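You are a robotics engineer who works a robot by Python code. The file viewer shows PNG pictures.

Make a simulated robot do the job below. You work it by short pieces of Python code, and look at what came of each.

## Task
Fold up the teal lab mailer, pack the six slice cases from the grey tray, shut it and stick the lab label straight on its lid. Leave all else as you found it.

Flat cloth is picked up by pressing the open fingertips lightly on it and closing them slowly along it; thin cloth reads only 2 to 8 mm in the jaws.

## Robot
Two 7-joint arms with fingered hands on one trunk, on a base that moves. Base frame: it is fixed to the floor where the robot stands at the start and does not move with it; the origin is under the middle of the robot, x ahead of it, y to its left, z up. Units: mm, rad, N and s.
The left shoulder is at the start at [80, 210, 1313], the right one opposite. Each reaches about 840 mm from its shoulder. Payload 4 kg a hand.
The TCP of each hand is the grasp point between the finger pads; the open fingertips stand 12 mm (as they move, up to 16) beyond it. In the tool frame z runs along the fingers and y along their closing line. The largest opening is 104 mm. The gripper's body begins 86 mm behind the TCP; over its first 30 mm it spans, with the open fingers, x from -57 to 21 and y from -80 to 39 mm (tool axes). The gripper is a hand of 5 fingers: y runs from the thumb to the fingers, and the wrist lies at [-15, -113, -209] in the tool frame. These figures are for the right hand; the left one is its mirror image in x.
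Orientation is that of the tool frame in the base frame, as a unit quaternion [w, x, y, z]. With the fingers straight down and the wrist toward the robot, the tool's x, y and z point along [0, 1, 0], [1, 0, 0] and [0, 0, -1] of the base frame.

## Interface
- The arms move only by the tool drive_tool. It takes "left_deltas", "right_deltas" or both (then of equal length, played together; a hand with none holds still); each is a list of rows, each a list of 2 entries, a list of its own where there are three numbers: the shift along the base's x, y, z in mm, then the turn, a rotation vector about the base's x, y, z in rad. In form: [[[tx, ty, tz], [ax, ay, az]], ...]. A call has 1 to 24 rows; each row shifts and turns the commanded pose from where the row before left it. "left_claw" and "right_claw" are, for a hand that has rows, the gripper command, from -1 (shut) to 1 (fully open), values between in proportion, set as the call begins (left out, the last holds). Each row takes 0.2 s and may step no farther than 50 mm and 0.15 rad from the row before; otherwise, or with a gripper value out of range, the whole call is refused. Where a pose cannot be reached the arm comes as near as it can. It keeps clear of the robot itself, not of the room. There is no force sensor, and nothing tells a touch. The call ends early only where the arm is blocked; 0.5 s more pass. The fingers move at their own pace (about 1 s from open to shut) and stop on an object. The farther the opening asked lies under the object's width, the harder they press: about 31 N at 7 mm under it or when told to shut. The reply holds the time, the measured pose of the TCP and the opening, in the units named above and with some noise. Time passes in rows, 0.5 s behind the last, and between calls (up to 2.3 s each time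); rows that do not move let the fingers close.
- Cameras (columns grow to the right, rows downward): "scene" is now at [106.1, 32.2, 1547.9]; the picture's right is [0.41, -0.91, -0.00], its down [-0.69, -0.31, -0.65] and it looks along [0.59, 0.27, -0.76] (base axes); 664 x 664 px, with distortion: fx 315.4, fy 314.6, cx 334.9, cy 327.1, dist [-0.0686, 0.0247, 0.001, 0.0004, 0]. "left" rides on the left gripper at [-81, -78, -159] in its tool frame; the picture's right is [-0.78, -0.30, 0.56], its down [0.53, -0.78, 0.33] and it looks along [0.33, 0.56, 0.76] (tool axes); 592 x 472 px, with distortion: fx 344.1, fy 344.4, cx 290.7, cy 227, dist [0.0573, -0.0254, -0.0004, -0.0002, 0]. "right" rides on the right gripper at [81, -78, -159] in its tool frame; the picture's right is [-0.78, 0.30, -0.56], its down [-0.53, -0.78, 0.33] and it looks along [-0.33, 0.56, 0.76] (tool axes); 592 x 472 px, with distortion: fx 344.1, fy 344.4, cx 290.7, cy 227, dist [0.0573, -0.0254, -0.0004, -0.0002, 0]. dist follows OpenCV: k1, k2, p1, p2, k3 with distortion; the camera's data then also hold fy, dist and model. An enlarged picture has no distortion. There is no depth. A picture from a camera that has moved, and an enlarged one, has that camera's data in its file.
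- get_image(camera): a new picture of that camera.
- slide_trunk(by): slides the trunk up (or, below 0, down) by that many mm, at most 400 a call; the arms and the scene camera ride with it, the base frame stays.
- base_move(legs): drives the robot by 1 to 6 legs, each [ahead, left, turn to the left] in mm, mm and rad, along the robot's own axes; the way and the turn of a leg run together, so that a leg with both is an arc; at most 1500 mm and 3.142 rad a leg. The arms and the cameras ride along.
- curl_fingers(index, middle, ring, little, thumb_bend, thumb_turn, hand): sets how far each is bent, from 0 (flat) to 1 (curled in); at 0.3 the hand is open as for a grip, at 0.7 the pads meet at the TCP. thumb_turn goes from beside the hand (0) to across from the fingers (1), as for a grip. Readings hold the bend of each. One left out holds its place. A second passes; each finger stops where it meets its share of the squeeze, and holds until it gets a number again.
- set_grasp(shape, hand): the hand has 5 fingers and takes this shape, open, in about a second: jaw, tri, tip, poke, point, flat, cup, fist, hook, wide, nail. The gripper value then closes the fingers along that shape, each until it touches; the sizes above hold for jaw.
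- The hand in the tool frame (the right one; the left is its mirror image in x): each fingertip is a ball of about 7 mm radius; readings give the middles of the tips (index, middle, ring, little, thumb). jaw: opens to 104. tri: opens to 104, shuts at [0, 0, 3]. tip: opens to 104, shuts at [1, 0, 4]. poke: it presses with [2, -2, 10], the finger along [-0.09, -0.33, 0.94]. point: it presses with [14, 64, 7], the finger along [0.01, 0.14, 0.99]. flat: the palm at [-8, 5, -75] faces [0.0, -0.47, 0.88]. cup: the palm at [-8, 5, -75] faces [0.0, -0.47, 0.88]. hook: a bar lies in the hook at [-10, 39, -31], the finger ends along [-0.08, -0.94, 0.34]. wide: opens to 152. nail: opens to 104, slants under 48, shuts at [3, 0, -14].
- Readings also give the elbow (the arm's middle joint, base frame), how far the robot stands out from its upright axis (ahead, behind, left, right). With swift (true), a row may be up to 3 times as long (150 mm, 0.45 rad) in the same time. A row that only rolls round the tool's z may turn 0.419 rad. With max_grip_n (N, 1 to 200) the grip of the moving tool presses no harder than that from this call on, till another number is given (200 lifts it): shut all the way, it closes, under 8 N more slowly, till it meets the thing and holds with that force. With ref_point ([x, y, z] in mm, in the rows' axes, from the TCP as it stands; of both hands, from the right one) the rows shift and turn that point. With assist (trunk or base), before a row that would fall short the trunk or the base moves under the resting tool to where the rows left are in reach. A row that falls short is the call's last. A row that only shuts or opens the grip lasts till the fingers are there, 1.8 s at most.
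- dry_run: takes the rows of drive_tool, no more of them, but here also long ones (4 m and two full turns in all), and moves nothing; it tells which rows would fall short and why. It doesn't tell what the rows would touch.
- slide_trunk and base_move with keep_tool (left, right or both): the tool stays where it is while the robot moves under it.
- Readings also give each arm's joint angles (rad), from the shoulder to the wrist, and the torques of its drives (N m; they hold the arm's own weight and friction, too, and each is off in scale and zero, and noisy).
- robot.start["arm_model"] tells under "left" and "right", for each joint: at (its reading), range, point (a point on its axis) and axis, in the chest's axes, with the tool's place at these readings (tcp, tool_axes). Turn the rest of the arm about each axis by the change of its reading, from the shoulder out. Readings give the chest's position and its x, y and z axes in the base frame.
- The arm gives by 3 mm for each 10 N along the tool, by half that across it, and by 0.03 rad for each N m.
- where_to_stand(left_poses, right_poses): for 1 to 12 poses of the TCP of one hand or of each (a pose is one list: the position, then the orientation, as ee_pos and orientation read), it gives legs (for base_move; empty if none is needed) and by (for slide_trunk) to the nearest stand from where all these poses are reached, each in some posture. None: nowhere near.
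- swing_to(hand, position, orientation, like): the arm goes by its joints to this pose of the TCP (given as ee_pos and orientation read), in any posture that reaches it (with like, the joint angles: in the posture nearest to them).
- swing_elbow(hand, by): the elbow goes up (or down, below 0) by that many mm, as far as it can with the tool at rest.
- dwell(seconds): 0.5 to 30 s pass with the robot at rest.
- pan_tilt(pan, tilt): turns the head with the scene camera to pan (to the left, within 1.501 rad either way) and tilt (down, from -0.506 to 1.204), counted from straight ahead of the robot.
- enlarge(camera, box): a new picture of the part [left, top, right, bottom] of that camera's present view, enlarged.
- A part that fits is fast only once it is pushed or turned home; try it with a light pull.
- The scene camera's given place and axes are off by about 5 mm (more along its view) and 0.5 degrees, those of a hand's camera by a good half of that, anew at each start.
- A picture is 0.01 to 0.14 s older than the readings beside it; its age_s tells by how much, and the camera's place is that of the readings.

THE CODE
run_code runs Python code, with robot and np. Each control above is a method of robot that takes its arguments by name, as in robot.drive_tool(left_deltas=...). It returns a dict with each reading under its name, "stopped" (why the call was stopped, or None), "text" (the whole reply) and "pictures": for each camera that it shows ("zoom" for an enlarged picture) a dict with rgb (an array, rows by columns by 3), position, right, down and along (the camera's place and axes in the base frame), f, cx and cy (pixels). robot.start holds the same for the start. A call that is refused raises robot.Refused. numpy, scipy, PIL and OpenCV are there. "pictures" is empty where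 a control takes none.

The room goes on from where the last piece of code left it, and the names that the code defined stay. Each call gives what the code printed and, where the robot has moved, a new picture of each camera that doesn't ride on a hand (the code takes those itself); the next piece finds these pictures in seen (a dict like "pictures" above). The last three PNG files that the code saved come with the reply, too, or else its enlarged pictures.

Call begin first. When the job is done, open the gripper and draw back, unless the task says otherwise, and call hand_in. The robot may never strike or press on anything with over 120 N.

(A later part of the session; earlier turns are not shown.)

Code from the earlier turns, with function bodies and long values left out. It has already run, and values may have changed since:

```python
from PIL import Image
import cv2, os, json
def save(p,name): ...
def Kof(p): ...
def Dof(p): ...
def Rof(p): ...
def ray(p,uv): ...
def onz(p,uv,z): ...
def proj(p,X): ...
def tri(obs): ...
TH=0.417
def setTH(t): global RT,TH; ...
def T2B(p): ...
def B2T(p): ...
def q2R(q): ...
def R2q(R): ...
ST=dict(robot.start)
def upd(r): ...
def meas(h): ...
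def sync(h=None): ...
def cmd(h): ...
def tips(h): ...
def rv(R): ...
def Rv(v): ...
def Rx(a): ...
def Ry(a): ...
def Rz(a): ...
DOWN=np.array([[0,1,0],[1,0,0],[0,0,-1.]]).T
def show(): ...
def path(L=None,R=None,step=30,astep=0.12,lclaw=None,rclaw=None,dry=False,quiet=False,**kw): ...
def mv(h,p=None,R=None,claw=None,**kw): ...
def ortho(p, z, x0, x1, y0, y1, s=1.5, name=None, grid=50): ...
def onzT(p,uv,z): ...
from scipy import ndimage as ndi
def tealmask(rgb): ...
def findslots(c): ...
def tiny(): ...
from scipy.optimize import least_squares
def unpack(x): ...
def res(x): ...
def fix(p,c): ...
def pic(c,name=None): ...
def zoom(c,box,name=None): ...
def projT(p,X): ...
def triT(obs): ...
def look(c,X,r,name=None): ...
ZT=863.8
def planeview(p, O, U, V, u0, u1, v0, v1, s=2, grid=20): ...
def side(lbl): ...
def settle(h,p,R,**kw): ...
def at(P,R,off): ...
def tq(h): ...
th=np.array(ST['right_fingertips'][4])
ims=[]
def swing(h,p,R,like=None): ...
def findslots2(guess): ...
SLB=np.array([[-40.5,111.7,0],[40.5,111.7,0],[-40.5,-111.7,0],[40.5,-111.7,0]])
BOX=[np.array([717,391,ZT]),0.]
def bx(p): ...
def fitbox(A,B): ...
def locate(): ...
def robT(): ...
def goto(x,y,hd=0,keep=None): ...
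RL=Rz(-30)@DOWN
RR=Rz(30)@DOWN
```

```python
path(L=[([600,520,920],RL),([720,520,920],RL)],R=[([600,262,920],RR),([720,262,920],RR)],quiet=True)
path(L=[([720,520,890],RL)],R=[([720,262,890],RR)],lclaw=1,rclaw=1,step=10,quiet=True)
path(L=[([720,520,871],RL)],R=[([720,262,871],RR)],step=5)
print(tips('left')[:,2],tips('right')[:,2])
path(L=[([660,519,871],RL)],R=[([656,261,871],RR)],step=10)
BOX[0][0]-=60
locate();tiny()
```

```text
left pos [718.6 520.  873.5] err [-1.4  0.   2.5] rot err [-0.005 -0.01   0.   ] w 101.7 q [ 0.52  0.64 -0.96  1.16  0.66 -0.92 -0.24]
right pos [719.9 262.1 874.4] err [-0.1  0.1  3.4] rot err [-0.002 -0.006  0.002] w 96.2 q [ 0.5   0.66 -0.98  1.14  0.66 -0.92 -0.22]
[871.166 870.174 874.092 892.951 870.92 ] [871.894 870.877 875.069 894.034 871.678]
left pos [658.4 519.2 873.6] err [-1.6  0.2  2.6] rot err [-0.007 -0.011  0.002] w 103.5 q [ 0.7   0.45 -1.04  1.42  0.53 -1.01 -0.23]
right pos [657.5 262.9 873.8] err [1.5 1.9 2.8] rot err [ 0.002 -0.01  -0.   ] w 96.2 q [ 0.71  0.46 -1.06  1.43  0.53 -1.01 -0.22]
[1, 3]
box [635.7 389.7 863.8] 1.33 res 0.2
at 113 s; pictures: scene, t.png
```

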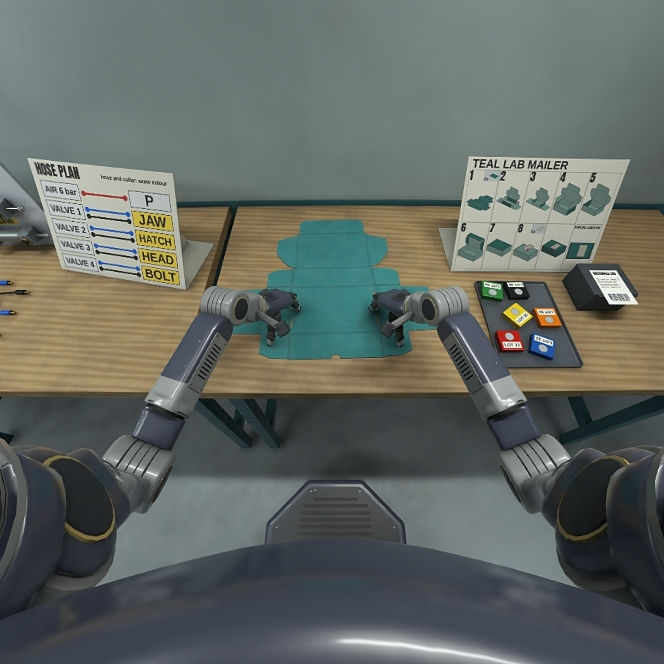

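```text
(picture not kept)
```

```python
BOX[0][0]=716.7
path(L=[([660,519,940],RL)],R=[([656,261,940],RR)],quiet=True)
path(L=[([640,560,960],Rz(-60)@DOWN)],R=[([560,250,980],Rz(10)@DOWN)],quiet=True)
upd(robot.slide_trunk(by=-50));sync()
locate()
upd(robot.set_grasp(shape='nail',hand='right'))
RL=Rz(-70)@DOWN
path(L=[([720,430,910],RL)],R=[([560,340,930],Ry(-8)@DOWN)],rclaw=-0.6,quiet=True);sync()
mv('left',[720,430,869],RL,step=8)
upd(robot.curl_fingers(hand='right',index=0.05))
print(ST['right_fingertips'],ST['right_bend'],tips('left')[:,2])
RR=Ry(-8)@DOWN;th=np.array(ST['right_fingertips'][4])
print(bx([-147.7,-40,0]))
settle('right',at([555,352,885],RR,th),RR)
for z in [874,871,869,867,865]:
    mv('right',at([555,352,z],RR,th),RR,quiet=True,step=4)
    print(z,tips('right')[4].round(1).tolist(),meas('right')[0].round(1),tq('right'),ST['right_fingertips'][4])
_=look('right',[565,352,865],45,'r.png')
```

```text
[0, 1, 2, 3]
box [716.7 391.7 863.8] 1.34 res 0.2
left pos [719.8 431.7 873.2] err [-0.2  1.7  4.2] rot err [-0.012 -0.012  0.003] w 103.4 q [ 0.26  0.91 -0.92  0.89  1.19 -1.12 -0.94]
right pos [558.8 340.3 931.4] err [-2.3  1.1  0. ] rot err [-0.     0.     0.003] w 20.7 q [ 0.53  0.21 -1.24  1.99 -0.31 -1.46  0.7 ]
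[[8.7, 74.6, -10.2], [-8.6, -3.7, -46.6], [-25.5, -6.5, -54.6], [-36.3, -7.7, -62.0], [1.8, -18.2, -15.3]] [0.2, 0.93, 0.95, 0.96, 0.47, 1.0] [871.348 870.063 874.493 893.409 870.098]
[569.986 348.236 863.8  ]
874 [554.3, 351.5, 874.1] [574.5 349.8 861.4] [-0.18  2.93  0.34  5.97 -0.59  0.77  0.03] [1.8, -18.2, -15.3]
871 [554.5, 351.1, 871.8] [574.6 349.4 859.1] [-0.13  2.78  0.14  6.15 -0.64  0.79  0.01] [1.8, -18.2, -15.3]
869 [554.2, 352.9, 869.4] [574.3 351.3 856.7] [-0.68  3.52  0.44  5.39 -0.46  0.59  0.05] [1.8, -18.2, -15.3]
867 [554.6, 350.8, 868.7] [574.7 349.1 856. ] [-0.07  2.37  0.54  4.   -0.55  0.42 -0.05] [1.8, -18.2, -15.3]
865 [552.9, 351.3, 868.0] [573.  349.6 855.3] [-0.64  2.2  -0.18  3.09 -0.1  -0.1  -0.06] [1.8, -18.2, -15.3]
at 134 s; pictures: scene, r.png
```

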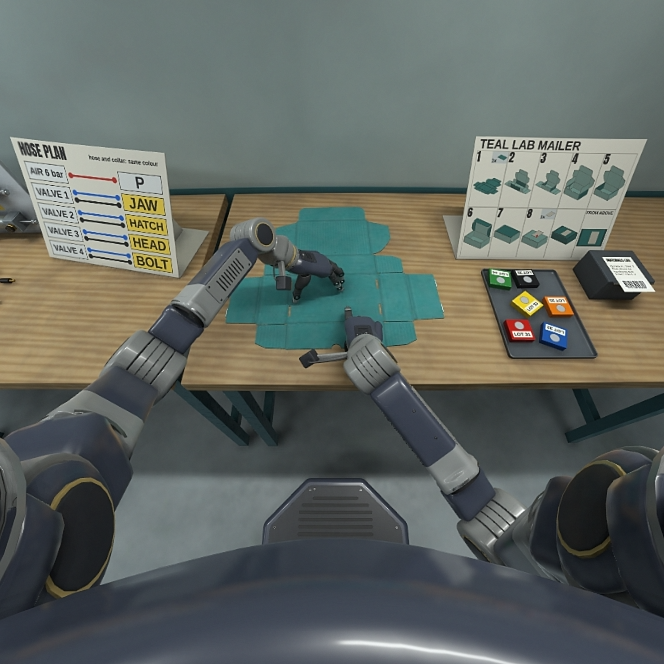

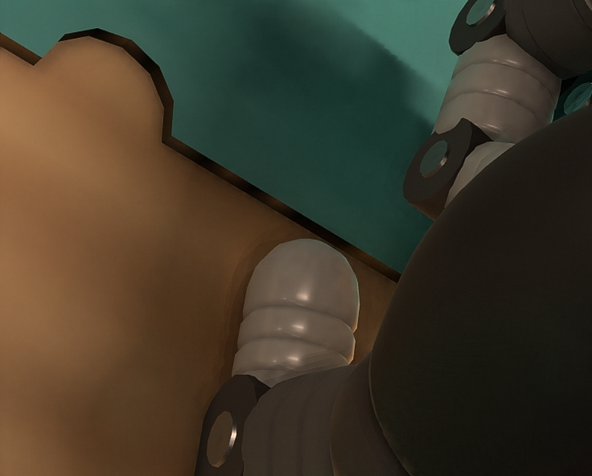

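```python
ims=[]
def stp(x,z,shot=True):
    mv('right',at([x,352,z],RR,th),RR,quiet=True,step=2)
    print(x,z,tips('right')[4].round(1).tolist(),tq('right'),ST['right_fingertips'][4],meas('left')[0].round(1))
    if shot: ims.append(cv2.resize(np.asarray(look('right',[570,356,866],40)['rgb']).astype(np.uint8),None,fx=.75,fy=.75))
stp(561,867,False);stp(565,867);stp(568,867);stp(571,867);stp(572,871);stp(573,875);stp(575,880)
Image.fromarray(np.vstack([np.hstack(ims[:3]),np.hstack(ims[3:])])).save('m.png')
```

```text
561 867 [559.0, 351.5, 867.6] [-0.55  3.59  1.16  4.28 -0.44  0.43  0.08] [1.4, -20.5, -15.1] [720.  431.7 873.2]
565 867 [561.4, 350.3, 869.0] [-0.12  3.81  1.1   4.63 -0.63  0.52  0.04] [1.4, -20.5, -15.1] [720.1 431.6 873.4]
568 867 [563.7, 351.8, 868.5] [ 0.1   4.91  1.07  4.62 -0.68  0.8   0.03] [2.2, -21.4, -15.3] [720.  431.5 873. ]
571 867 [565.9, 351.6, 868.4] [-0.01  5.5   1.59  3.72 -0.82  0.79  0.06] [2.0, -22.0, -15.2] [720.2 431.5 873. ]
572 871 [566.2, 351.5, 868.7] [ 0.45  5.26  1.18  6.39 -1.15  1.13  0.05] [1.6, -21.8, -13.9] [721.7 431.5 874. ]
573 875 [572.3, 350.3, 874.3] [-0.73  4.95  0.95  5.56 -0.55  0.58  0.05] [2.1, -19.2, -15.6] [721.4 431.8 873.7]
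575 880 [572.8, 350.9, 880.1] [-0.35  4.71  0.92  5.67 -0.61  0.68  0.02] [2.1, -19.2, -15.6] [721.3 431.4 874.5]
at 144 s; pictures: scene, m.png
```

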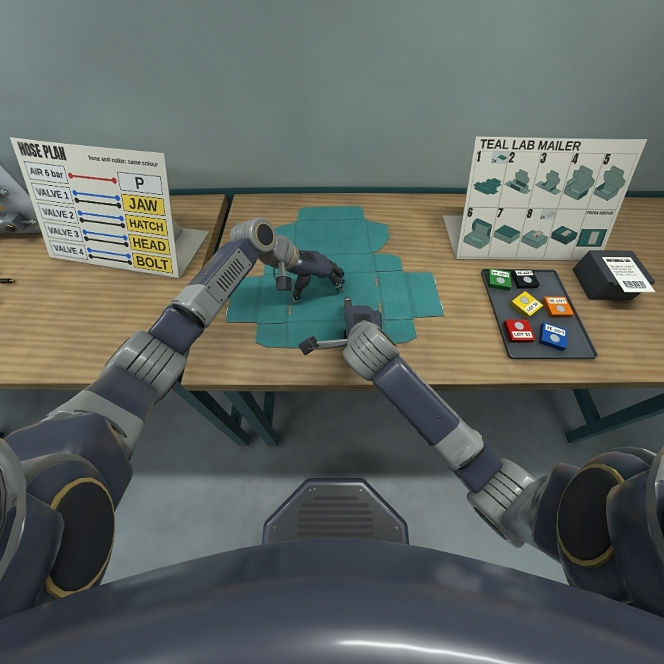

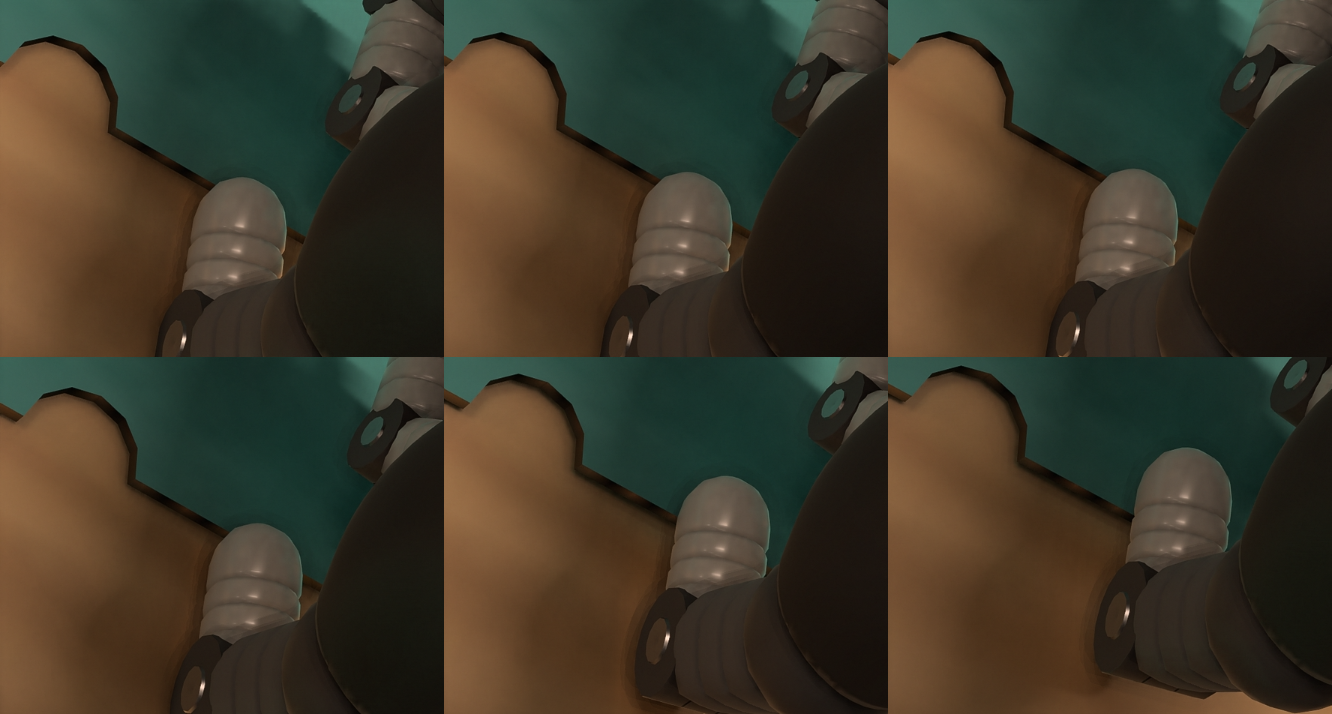

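```python
mv('right',at([550,352,885],RR,th),RR,quiet=True,step=10)
z=look('right',[572,385,865],45,'r.png')
z2=look('left',[572,440,865],70,'l.png')
z3=look('scene',[640,440,865],150,'s.png')
locate()
```

```text
[0, 2, 3]
box [721.6 391.5 863.8] 1.83 res 0.2
at 151 s; pictures: scene, r.png, l.png, s.png
```

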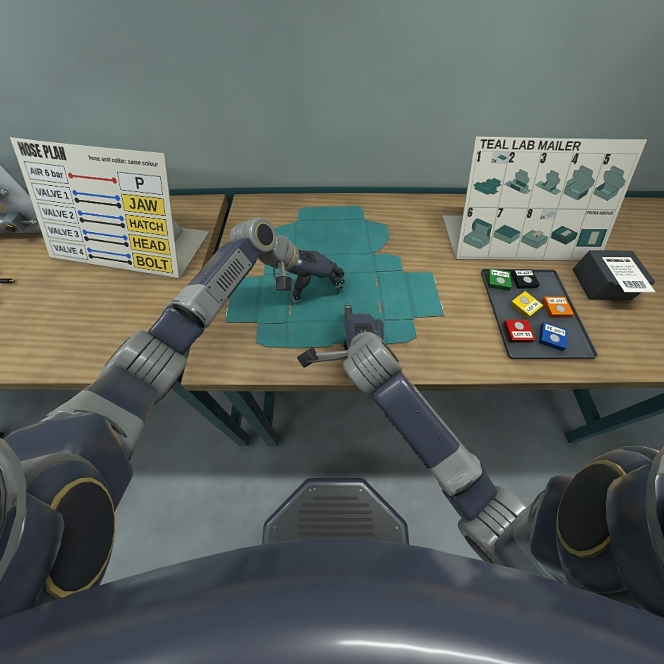

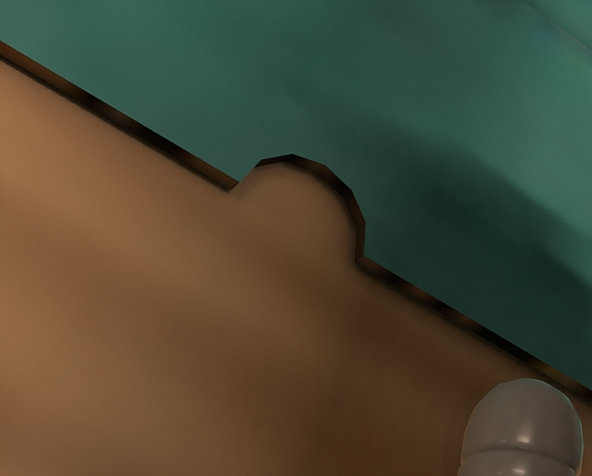

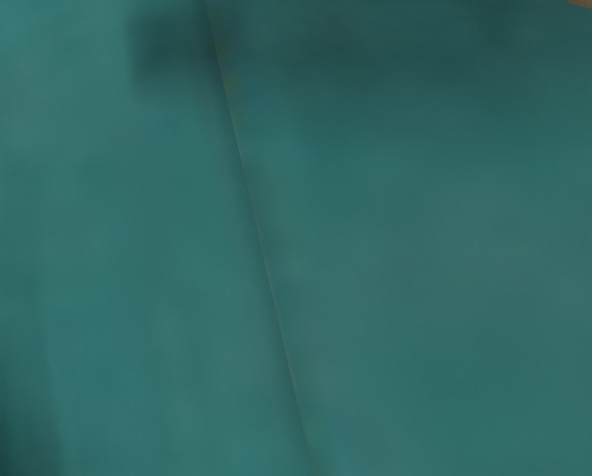

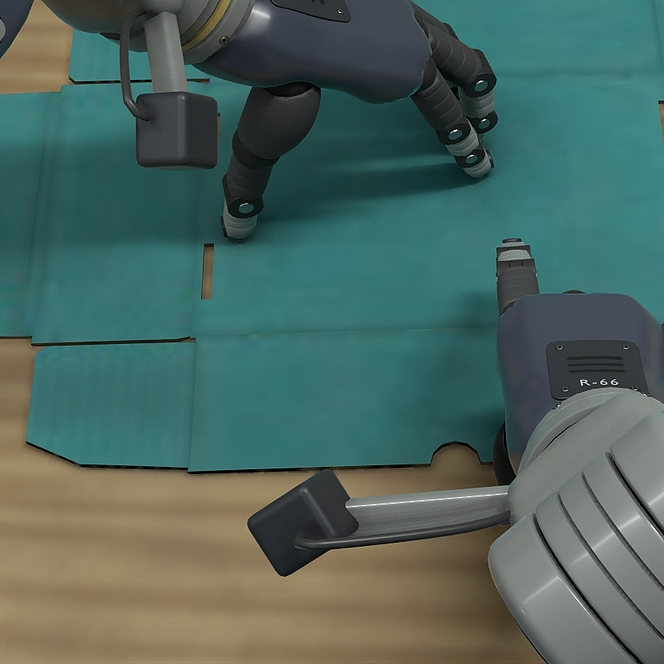

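```python
mv('left',[720,430,866],RL,step=3,quiet=True)
ims=[]
stp(558,872,False);stp(562,867,False);stp(569,867);stp(572,867);stp(575,867.5);stp(577,869);stp(579,871);stp(581,873)
Image.fromarray(np.vstack([np.hstack(ims[:3]),np.hstack(ims[3:])])).save('m.png')
```

```text
558 872 [555.1, 351.5, 872.5] [-0.48  3.22  0.45  6.4  -0.58  0.72  0.  ] [2.1, -19.2, -15.6] [721.9 432.1 872.1]
562 867 [560.3, 352.2, 868.7] [-0.84  4.07  0.91  5.47 -0.52  0.47  0.07] [2.1, -19.2, -15.6] [720.7 433.6 872.3]
569 867 [566.0, 351.5, 867.9] [-0.35  4.53  0.92  4.92 -0.56  0.59  0.  ] [2.1, -19.2, -15.6] [720.9 433.2 872.5]
572 867 [567.0, 352.6, 867.2] [-0.88  4.72  0.94  4.79 -0.47  0.54  0.06] [2.4, -20.0, -14.7] [721.1 433.2 872.6]
575 867.5 [567.9, 351.5, 867.9] [ 0.32  4.61  1.46  4.88 -0.85  0.93  0.04] [1.8, -22.0, -15.0] [722.  431.4 872.3]
577 869 [569.0, 352.4, 868.4] [ 0.26  6.02  1.56  5.51 -0.93  1.26  0.14] [0.6, -23.6, -14.5] [722.7 431.4 873.9]
579 871 [570.4, 352.3, 866.9] [-0.05  6.73  2.05  5.78 -1.09  1.29  0.14] [1.8, -24.5, -13.2] [723.2 431.3 873.8]
581 873 [572.5, 352.3, 869.3] [-0.18  7.62  2.14  6.27 -1.14  1.36  0.17] [2.0, -24.5, -12.7] [723.1 432.  873. ]
at 165 s; pictures: scene, m.png
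```

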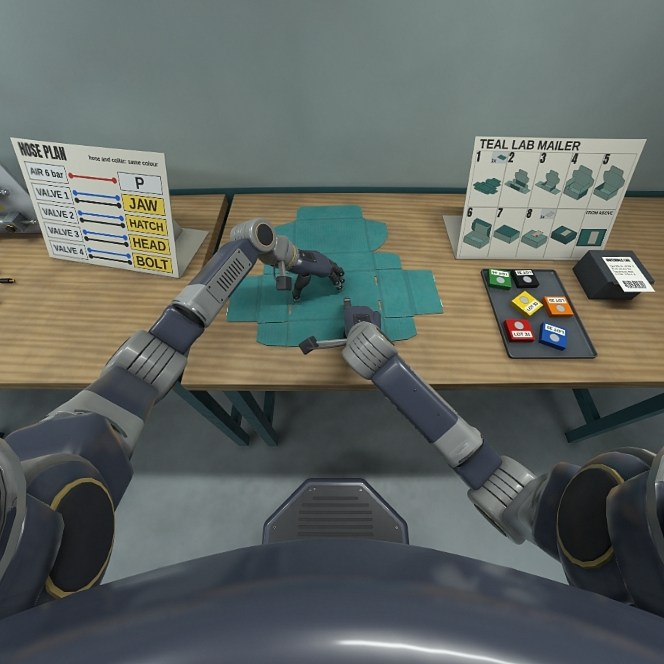

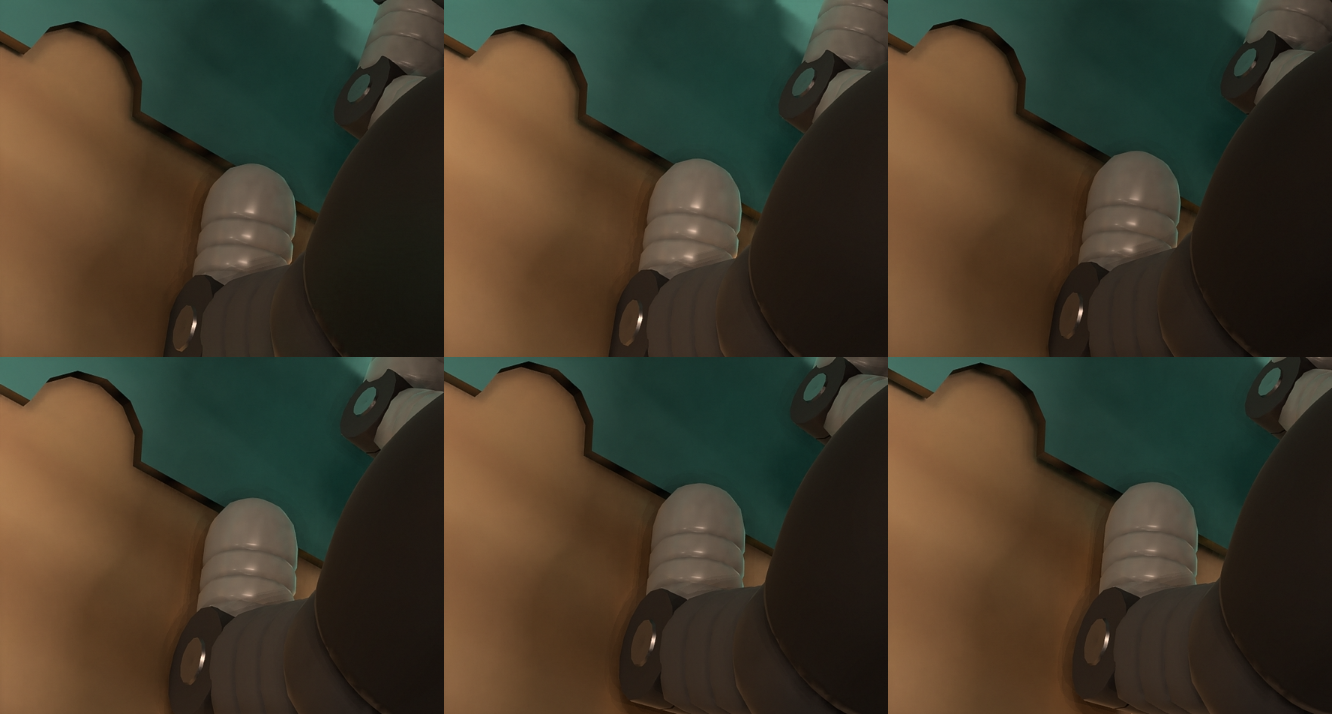

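```python
ims=[]
stp(581,875);stp(581,877);stp(581.5,879);stp(582,882);stp(583,886);stp(584,890)
Image.fromarray(np.vstack([np.hstack(ims[:3]),np.hstack(ims[3:])])).save('m.png')
```

```text
581 875 [574.3, 352.3, 872.3] [-0.12  6.54  1.65  6.45 -1.08  1.24  0.12] [1.4, -22.1, -14.1] [723.1 431.9 873. ]
581 877 [579.6, 351.9, 877.1] [-0.83  5.8   1.24  6.4  -0.49  0.59  0.12] [2.6, -19.1, -14.9] [723.5 432.1 872.9]
581.5 879 [579.7, 352.2, 879.3] [-0.78  5.62  0.93  5.86 -0.59  0.57  0.04] [2.6, -19.1, -14.9] [723.  432.  873.1]
582 882 [580.7, 352.7, 882.7] [-0.59  5.    1.08  5.75 -0.58  0.64  0.04] [2.6, -19.1, -14.9] [723.  432.2 873. ]
583 886 [580.8, 351.8, 885.9] [-0.71  5.66  1.38  6.08 -0.51  0.57  0.11] [2.6, -19.1, -14.9] [723.1 432.  873.1]
584 890 [582.3, 353.5, 888.9] [-0.71  6.47  1.3   5.72 -0.55  0.56  0.12] [2.6, -19.1, -14.9] [723.1 432.  873.1]
at 175 s; pictures: scene, m.png
```

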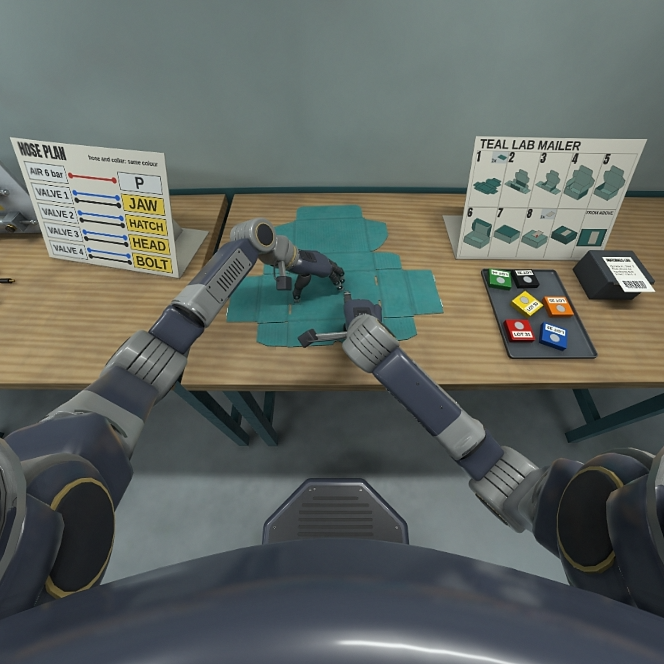

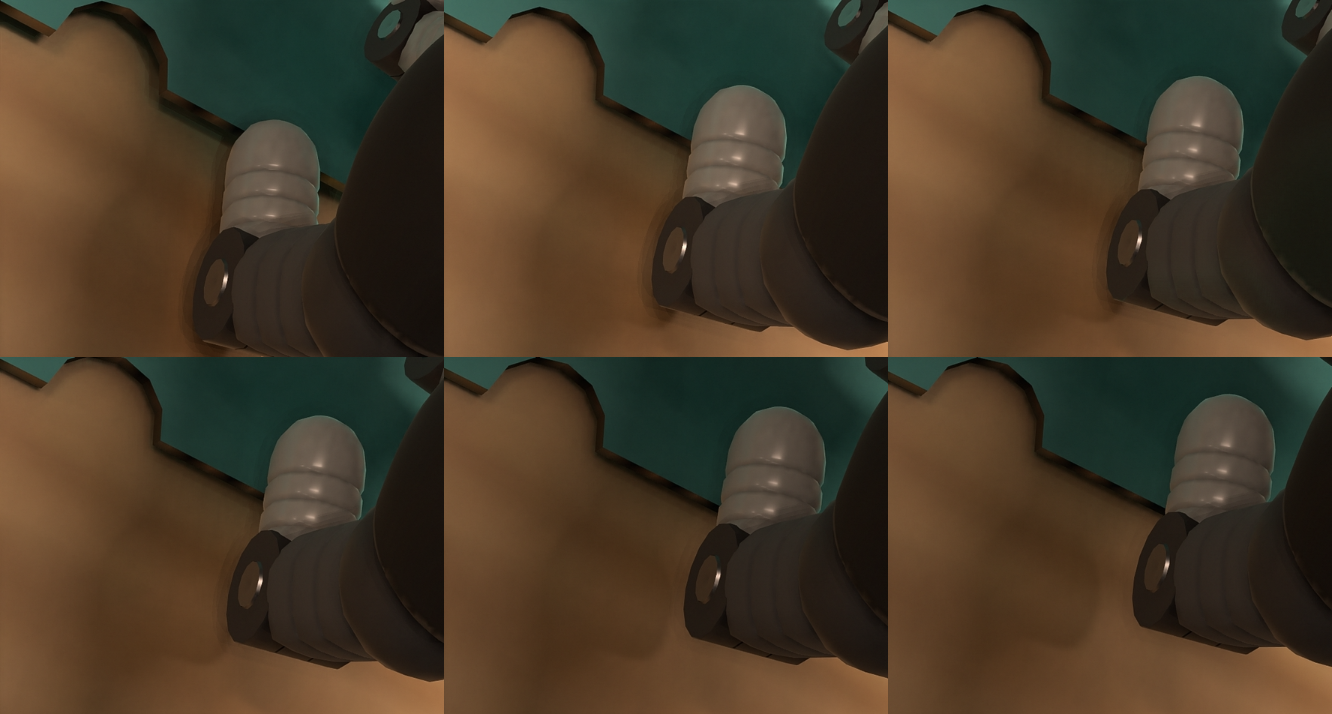

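```python
path(L=[([720,430,930],RL)],R=[([570,300,950],RR)],quiet=True,step=15)
Rp=Ry(8)@DOWN
path(L=[([700,600,960],Rp)],R=[([700,180,960],Rp)],quiet=True)
upd(robot.set_grasp(shape='nail',hand='right'));upd(robot.set_grasp(shape='nail',hand='left'))
path(L=[(None,None)],R=[(None,None)],lclaw=-0.1,rclaw=-0.1,quiet=True);sync()
BOX[0][0]=727;locate()
iL=np.array(ST['left_fingertips'][0]);iR=np.array(ST['right_fingertips'][0]);print(iL,iR)
def both(pl_,pr_,**k): return path(L=[(at(pl_,Rp,iL),Rp)],R=[(at(pr_,Rp,iR),Rp)],**k)
a=bx([92,230,0]);b=bx([92,-230,0]);print(a,b)
both([a[0],a[1],890],[b[0],b[1],890],quiet=True);sync()
both([a[0],a[1],869],[b[0],b[1],869],step=6)
print(tips('left')[[0,4]],tips('right')[[0,4]])
both([740,621,869],[740,161,869],step=10)
print(tips('left')[[0,4]],tips('right')[[0,4]])
tiny()
```

```text
[0, 1, 2, 3]
box [726.  391.4 863.8] 2.76 res 0.2
[ -1.   30.2 -14. ] [  0.5  30.9 -13.7]
[806.859 625.51  863.8  ] [828.98  166.042 863.8  ]
left pos [775.8 624.8 860.8] err [ 0.8 -1.7  1.5] rot err [ 0.002 -0.001  0.004] w 47.1 q [ 0.47  0.9  -0.91  0.92  0.54 -1.09  0.25]
right pos [793.7 165.8 861.1] err [-2.8  0.3  1.4] rot err [ 0.005  0.001 -0.005] w 46.9 q [ 0.36  0.93 -0.78  0.8   0.51 -1.06  0.21]
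[[809.7   624.388 870.43 ]
 [746.809 623.748 878.466]] [[826.236 166.089 870.341]
 [764.999 166.043 880.817]]
left pos [708.9 620.6 860.8] err [ 0.8 -1.4  1.5] rot err [-0.001 -0.001  0.001] w 47.1 q [ 0.66  0.72 -0.99  1.28  0.44 -1.21  0.3 ]
right pos [705.  158.  861.9] err [-2.5 -2.5  2.2] rot err [ 0.005  0.001 -0.005] w 46.9 q [ 0.61  0.66 -0.87  1.3   0.38 -1.24  0.25]
[[742.797 620.154 870.411]
 [679.91  619.7   878.486]] [[737.51  158.328 871.141]
 [676.41  159.791 879.687]]
at 192 s; pictures: scene, t.png
```

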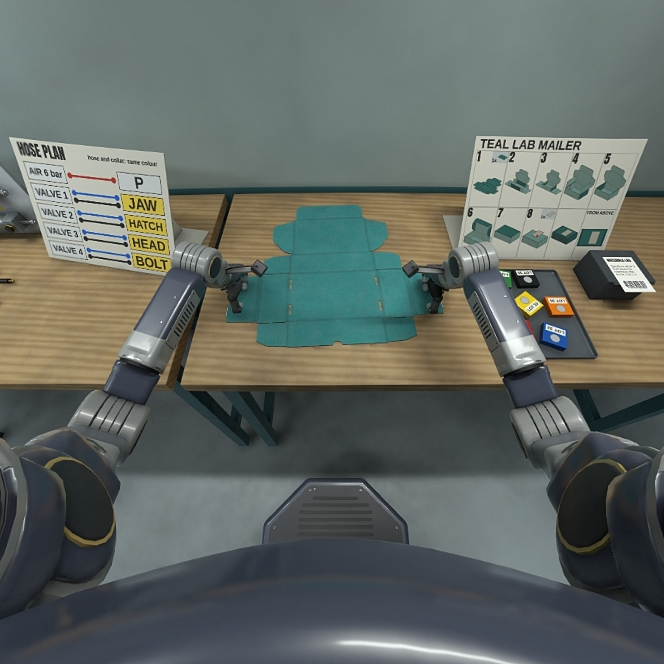

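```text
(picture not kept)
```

```python
def probe(a,b,zs):
    for z in zs:
        both([a[0],a[1],z],[b[0],b[1],z],quiet=True,step=3)
        print(z,'L',tips('left')[0].round(1),meas('left')[0][2].round(1),tq('left')[[1,3,5]],'R',tips('right')[0].round(1),meas('right')[0][2].round(1),tq('right')[[1,3,5]])
probe([740,621],[740,161],[876,872,870,868,866,864])
both([740,621,885],[740,161,885],quiet=True)
both([a[0],a[1],885],[b[0],b[1],885],quiet=True)
probe(a,b,[876,872,870,868,866,864,862])
look('right',[b[0]-10,b[1],865],45,'r.png');look('left',[a[0]-10,a[1],865],45,'l.png');
```

```text
876 L [742.2 619.5 878.8] 869.2 [10.9   5.24  0.68] R [738.1 159.3 875.4] 866.2 [11.91  5.29  0.54]
872 L [742.9 620.4 873.6] 864.0 [10.27  5.14  0.75] R [738.7 161.1 871.5] 862.3 [10.89  5.64  0.6 ]
870 L [743.5 620.2 872.2] 862.6 [10.2   5.5   0.71] R [737.6 160.7 871.1] 861.9 [11.51  5.42  0.75]
868 L [742.8 621.4 869.9] 860.3 [10.03  5.01  0.57] R [736.9 160.9 869.6] 860.3 [10.19  4.79  0.45]
866 L [740.3 621.  870. ] 860.1 [ 7.65  4.21 -0.05] R [737.  160.8 869.5] 860.1 [9.21 3.7  0.26]
864 L [740.2 620.9 870.7] 859.8 [ 6.96  3.2  -0.32] R [737.1 159.9 868.3] 858.6 [ 8.08  3.16 -0.14]
876 L [807.8 625.  876.5] 867.0 [13.71  5.33  0.58] R [827.6 165.2 874.7] 867.2 [15.4   5.    0.67]
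872 L [807.4 625.2 872.6] 863.1 [13.08  5.38  0.7 ] R [827.5 165.3 870.4] 862.9 [15.52  5.39  0.57]
870 L [807.7 623.8 870.3] 860.9 [13.9   5.12  0.67] R [826.8 165.7 868.2] 860.7 [14.94  5.57  0.59]
868 L [807.3 624.7 867.5] 858.1 [13.09  5.37  0.64] R [826.1 165.5 867. ] 859.5 [14.71  5.14  0.69]
866 L [807.1 625.5 867.3] 857.8 [12.83  4.54  0.56] R [825.8 167.3 868.8] 858.7 [14.67  4.54  0.57]
864 L [806.7 624.4 867.5] 856.7 [11.6   4.15  0.48] R [826.8 166.4 867.5] 857.2 [13.55  4.02  0.36]
862 L [806.8 624.5 866.4] 857.0 [10.35  3.36  0.11] R [825.5 165.5 868.5] 856.7 [12.76  3.52  0.15]
at 204 s; pictures: scene, r.png, l.png
```

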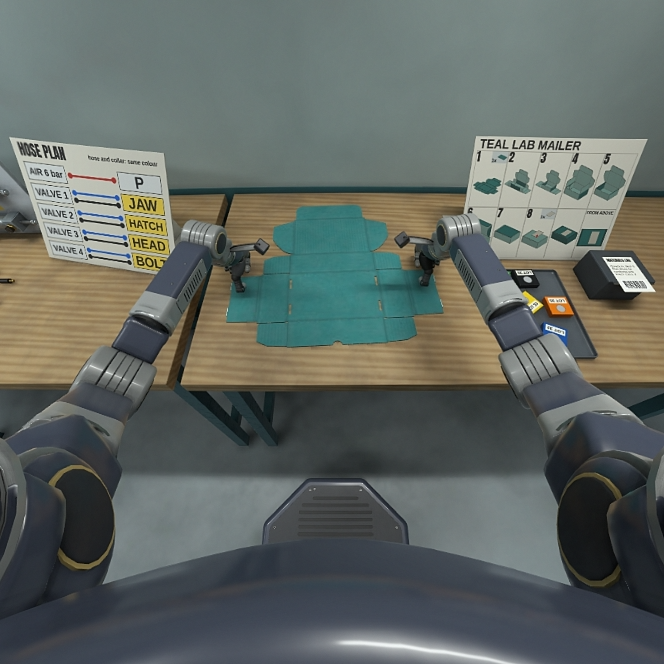

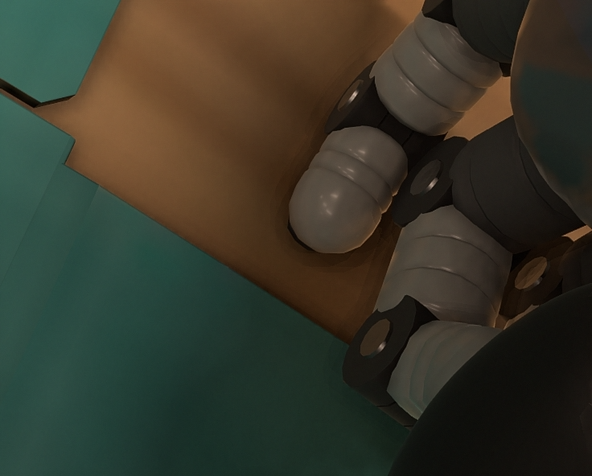

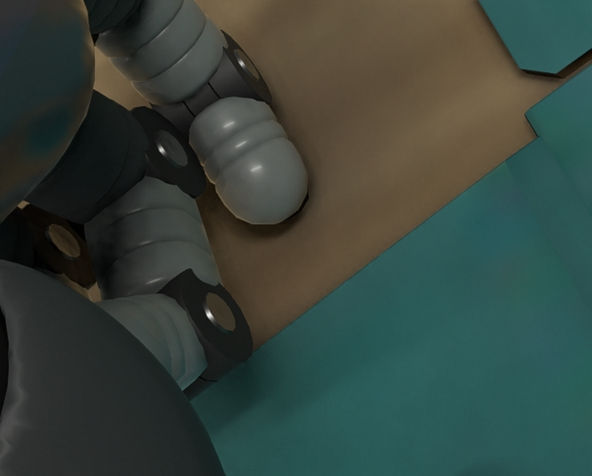

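```python
both([a[0],a[1],865],[b[0],b[1],865],quiet=True)
both([760,621,865],[760,161,865],step=8)
print(tips('left')[[0,4]],tips('right')[[0,4]])
tiny()
```

```text
left pos [728.  620.  857.5] err [-0.1 -2.   2.2] rot err [-0.001 -0.004  0.003] w 45.8 q [ 0.6   0.76 -0.96  1.18  0.46 -1.17  0.29]
right pos [725.7 159.  858.2] err [-1.8 -1.5  2.5] rot err [ 0.006 -0.001 -0.005] w 46.1 q [ 0.56  0.72 -0.87  1.19  0.42 -1.19  0.25]
[[759.433 619.035 867.938]
 [698.946 619.082 875.108]] [[756.955 160.328 867.78 ]
 [697.11  160.782 875.941]]
at 207 s; pictures: scene, t.png
```

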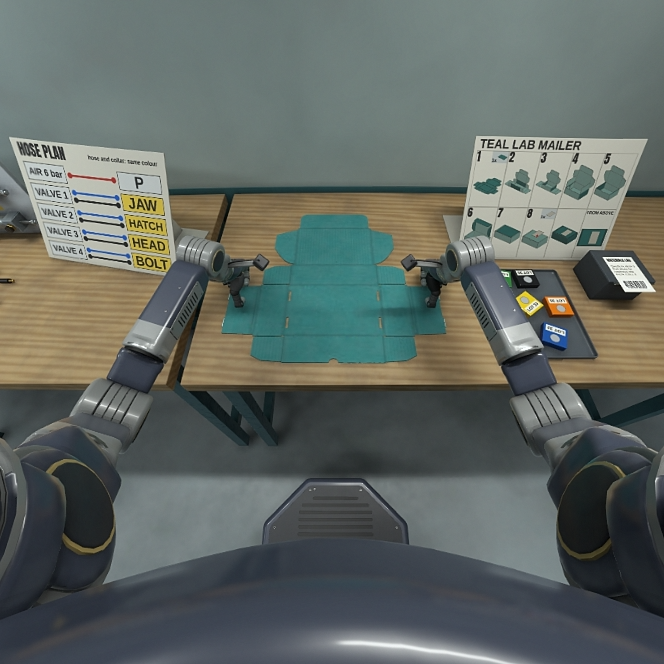

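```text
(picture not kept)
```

```python
both([597,621,865],[599,161,865],step=10)
both([610,621,900],[612,161,900],quiet=True,step=15)
both([640,640,990],[640,140,990],quiet=True)
goto(0,391)
BOX[0]=np.array([518,391,ZT]);BOX[1]=0;locate();tiny()
```

```text
left pos [565.1 620.5 858.2] err [ 0.  -1.5  2.9] rot err [-0.001 -0.004  0.003] w 46.4 q [ 1.19  0.18 -1.17  1.83  0.16 -1.39  0.03]
right pos [564.7 159.3 857. ] err [-1.8 -1.2  1.3] rot err [ 0.005 -0.004 -0.007] w 46.5 q [ 1.02  0.13 -0.97  1.83  0.13 -1.4  -0.01]
robot (array([  4.188, 392.014]), -0.0030000000000000027) [561.0, 270.0, 427.0, 409.0]
[0, 1, 2, 3]
box [519.4 393.2 863.8] -0.17 res 0.2
at 216 s; pictures: scene, t.png
```

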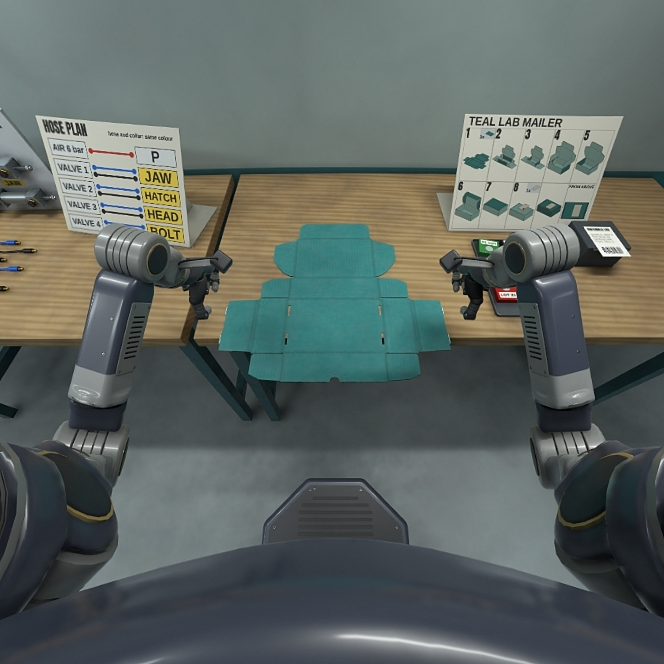

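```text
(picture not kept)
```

```python
AM=robot.start['arm_model']
def fk(h,q,chest=None):
    m=AM[h];R=np.eye(3);t=np.zeros(3);pts=[]
    for i in range(7):
        a=np.array(m['axis'][i]);a=a/np.linalg.norm(a);p=np.array(m['point'][i]);pts.append(R@p+t)
        Ri=Rv(a*(q[i]-m['at'][i])); t=t+R@(p-Ri@p); R=R@Ri
    C=np.array(ST['chest axes']).T;cp=np.array(ST['chest position']) if chest is None else T2B(chest)
    P=cp+C@(R@np.array(m['tcp'])+t);Rt=C@R@np.array(m['tool_axes']).T
    return B2T(P),RT.T@Rt,B2T(cp+np.array(pts)@C.T)
def ik(h,p,R,q0=None,chest=None,n=12,show_=True):
    rg=np.array(AM[h]['range']);rng=np.random.default_rng(0);out=[];sg=1 if h=='left' else -1
    cy=B2T(ST['chest position'])[1] if chest is None else chest[1]
    def f(q):
        P,Rt,pts=fk(h,q,chest)
        u=(q-rg.mean(1))/(rg[:,1]-rg[:,0])*2
        return np.r_[P-p,300*rv(Rt@R.T),1.5*u**3,0.02*max(0,260-sg*(pts[3][1]-cy))]
    for k in range(n):
        s=np.array(ST[h+'_joint angles']) if k==0 and q0 is None else (np.array(q0) if k==0 else rng.uniform(rg[:,0]*.8,rg[:,1]*.8))
        s=np.clip(s,rg[:,0]+.01,rg[:,1]-.01)
        r=least_squares(f,s,bounds=(rg[:,0],rg[:,1]),max_nfev=80)
        e=np.linalg.norm(r.fun[:6])
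        if not any(np.abs(r.x-o[1]).max()<0.3 for o in out): out.append((r.cost,r.x,e))
    first=out[0];out.sort(key=lambda o:o[0])
    if show_:
        for o in [first]+[o for o in out[:3] if o is not first]: print(h,'cost %.2f err %.1f'%(o[0],o[2]),o[1].round(2),'elbow',fk(h,o[1],chest)[2][3].round())
    return out[0][1]
print(fk('right',ST['right_joint angles'])[0],meas('right')[0],B2T(ST['chest position']))
PT=np.array([14,63,1.])
RL=Rz(-80)@DOWN
ik('left',np.array([550,440,870]),RL)
RR=Rz(15)@Ry(-50)@DOWN
ik('right',at([365,330,845],RR,PT),RR);ik('right',at([470,330,910],RR,PT),RR);
```

```text
[488.307 140.907 982.356] [490.689 141.377 982.1  ] [   8.506  392.469 1260.9  ]
left cost 0.07 err 0.0 [ 0.43  0.92 -1.19  1.07  1.36 -1.15 -1.  ] elbow [ 292.  717. 1074.]
left cost 0.09 err 0.0 [ 0.34  0.8  -0.88  1.07  1.14 -1.29 -1.04] elbow [ 276.  685. 1043.]
left cost 0.25 err 0.1 [ 0.48  1.13 -1.58  1.07 -1.42  0.94  2.15] elbow [ 319.  745. 1134.]
right cost 0.12 err 0.0 [-0.56 -0.62 -0.11  1.46  0.56  0.78 -0.47] elbow [ -76.   79. 1029.]
right cost 3.27 err 0.1 [ 0.12 -0.69 -0.18  1.46  2.78 -0.73 -3.  ] elbow [-119.  204. 1041.]
right cost 3201.89 err 80.0 [ 0.14  0.57 -2.57  1.3   2.38  1.95 -0.79] elbow [ 257.  147. 1017.]
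right cost 0.04 err 0.0 [-0.35 -0.46 -0.01  1.66  0.29  0.33 -0.27] elbow [ -56.  131. 1001.]
right cost 2.28 err 0.1 [ 0.13 -0.49 -0.24  1.66  2.61 -0.36 -2.76] elbow [ -71.  199. 1005.]
right cost 114.69 err 15.1 [ 1.2   0.74 -2.57  1.65  1.75  1.05 -0.99] elbow [ 152.  -21. 1050.]
at 216 s; pictures: none, as the robot has not moved
```

```python
upd(robot.set_grasp(shape='jaw',hand='left'));upd(robot.set_grasp(shape='point',hand='right'))
path(L=[([550,450,930],RL),([550,450,900],RL)],R=[([380,160,980],Ry(-20)@DOWN),(at([345,300,920],RR,PT),RR)],quiet=True);sync()
path(L=[([550,450,869],RL)],R=[(at([345,330,840],RR,PT),RR)],step=10)
print(tips('left')[:,2],ST['right_fingertips'][0])
PT=np.array(ST['right_fingertips'][0]);sync('right')
mv('right',at([388,330,842],RR,PT),RR,step=10);print(tips('right').round())
look('right',[390,340,860],90,'r.png');
```

```text
left pos [549.4 449.4 872.7] err [-0.6 -0.6  3.7] rot err [-0.019 -0.012 -0.007] w 97.5 q [ 0.41  0.82 -0.98  1.09  1.22 -1.25 -1.06]
right pos [308.4 305.1 796.4] err [-0.4 -0.7  4. ] rot err [ 0.001  0.003 -0.004] w 0.0 q [-0.63 -0.65 -0.14  1.45  0.66  0.86 -0.53]
[870.513 870.255 873.271 892.843 870.75 ] [13.3, 61.7, 0.5]
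left pos [549.1 449.7 873. ] err [-0.9 -0.3  4. ] rot err [-0.019 -0.01  -0.009] w 97.3 q [ 0.41  0.82 -0.98  1.1   1.22 -1.26 -1.06]
right pos [354.  307.2 793.4] err [ 1.2  0.4 -1.7] rot err [-0.006  0.004 -0.004] w 0.0 q [-0.67 -0.56 -0.04  1.44  0.67  0.76 -0.52]
[[390. 331. 840.]
 [309. 285. 825.]
 [308. 270. 827.]
 [308. 258. 829.]
 [349. 325. 834.]]
at 229 s; pictures: scene, r.png
```

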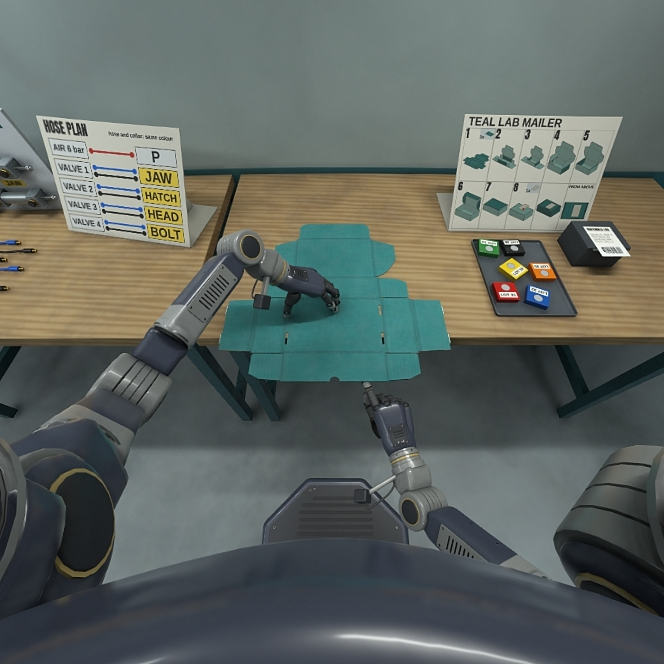

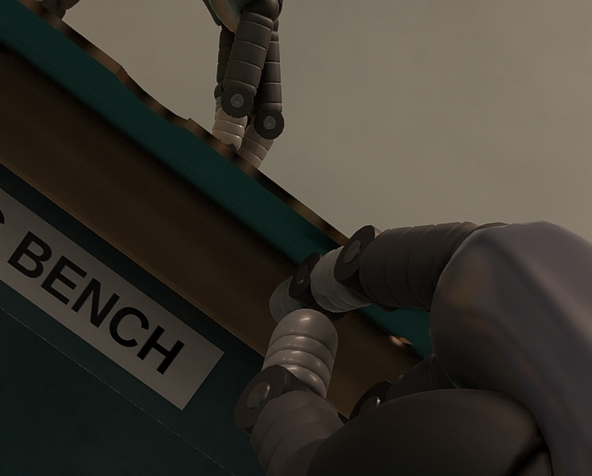

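```python
RL=Rz(-90)@DOWN
path(L=[([550,450,885],None),([508,440,885],RL),([508,440,868],RL)],step=10,quiet=True)
HF=np.array([442.7,330,861.5])
def farc(a,r=55,y=330):
    a=np.radians(a);return np.array([HF[0]-r*np.cos(a)-8.3*np.sin(a),y,HF[2]+r*np.sin(a)-8.3*np.cos(a)])
for A in [(0,15,30,45),(60,75,90)]:
    path(R=[(at(farc(a),RR,PT),RR) for a in A],step=8,quiet=True)
    print(tips('right')[0].round(1),farc(A[-1]).round(1),ST['right_fingertips'][0],tq('right'))
    look('scene',[480,391,880],220,'s%d.png'%A[-1])
look('right',[440,380,900],130,'r.png');
```

```text
[398.1 328.4 889.1] [397.9 330.  894.5] [13.4, 59.9, 1.0] [-0.94  0.46  0.4   9.87 -0.92  2.18  0.2 ]
[434.7 331.5 920.3] [434.4 330.  916.5] [14.9, 65.4, -1.9] [ 0.32  1.78  0.83  8.61 -0.36  1.93  0.1 ]
at 238 s; pictures: scene, s45.png, s90.png, r.png
```

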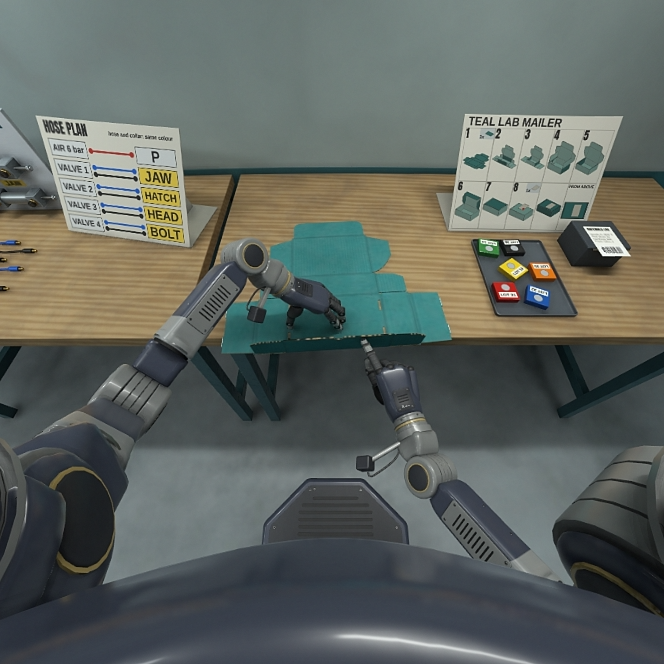

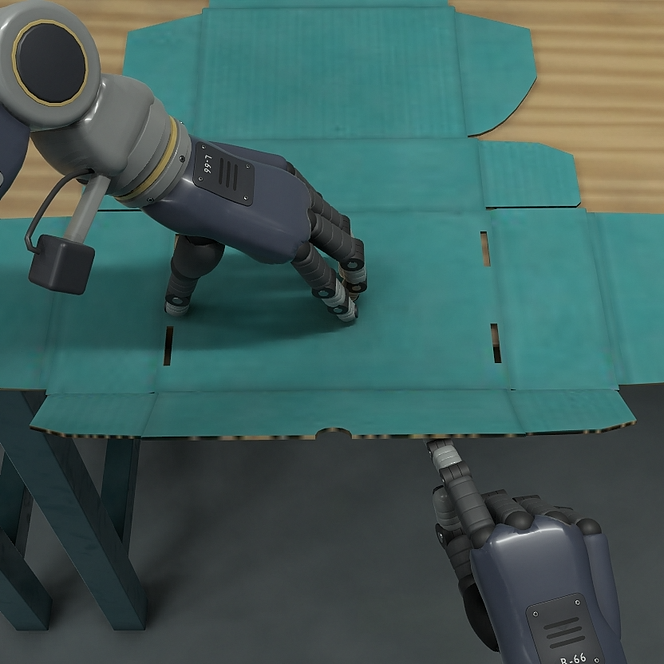

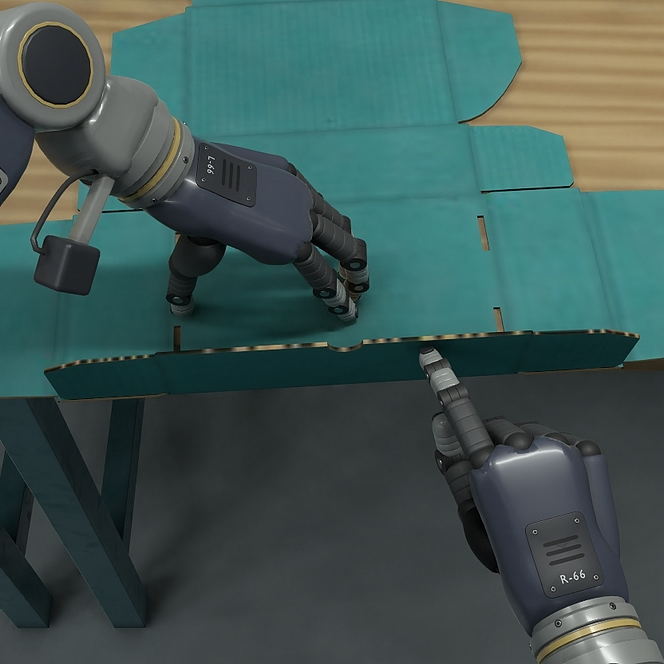

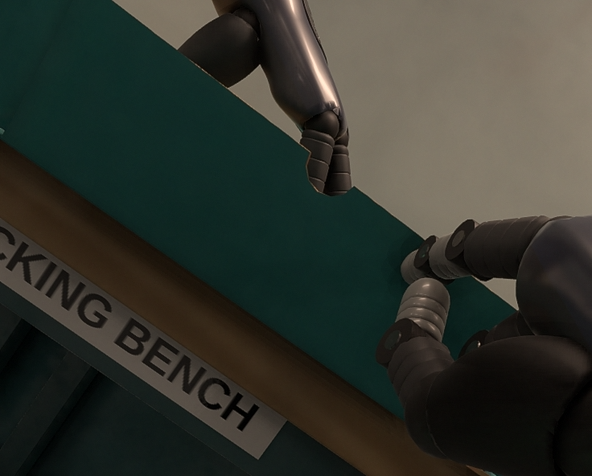

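```python
path(R=[(at([400,330,900],RR,PT),RR),(at([350,330,880],RR,PT),RR)],step=8,quiet=True)
BOX[0]=np.array([526,391,ZT]);BOX[1]=3
z=look('scene',[480,391,880],220,'s.png')
zr=look('right',[440,380,900],160,'r.png')
locate()
```

```text
[0, 2, 3]
box [527.8 389.3 863.8] 3.58 res 0.2
at 244 s; pictures: scene, s.png, r.png
```

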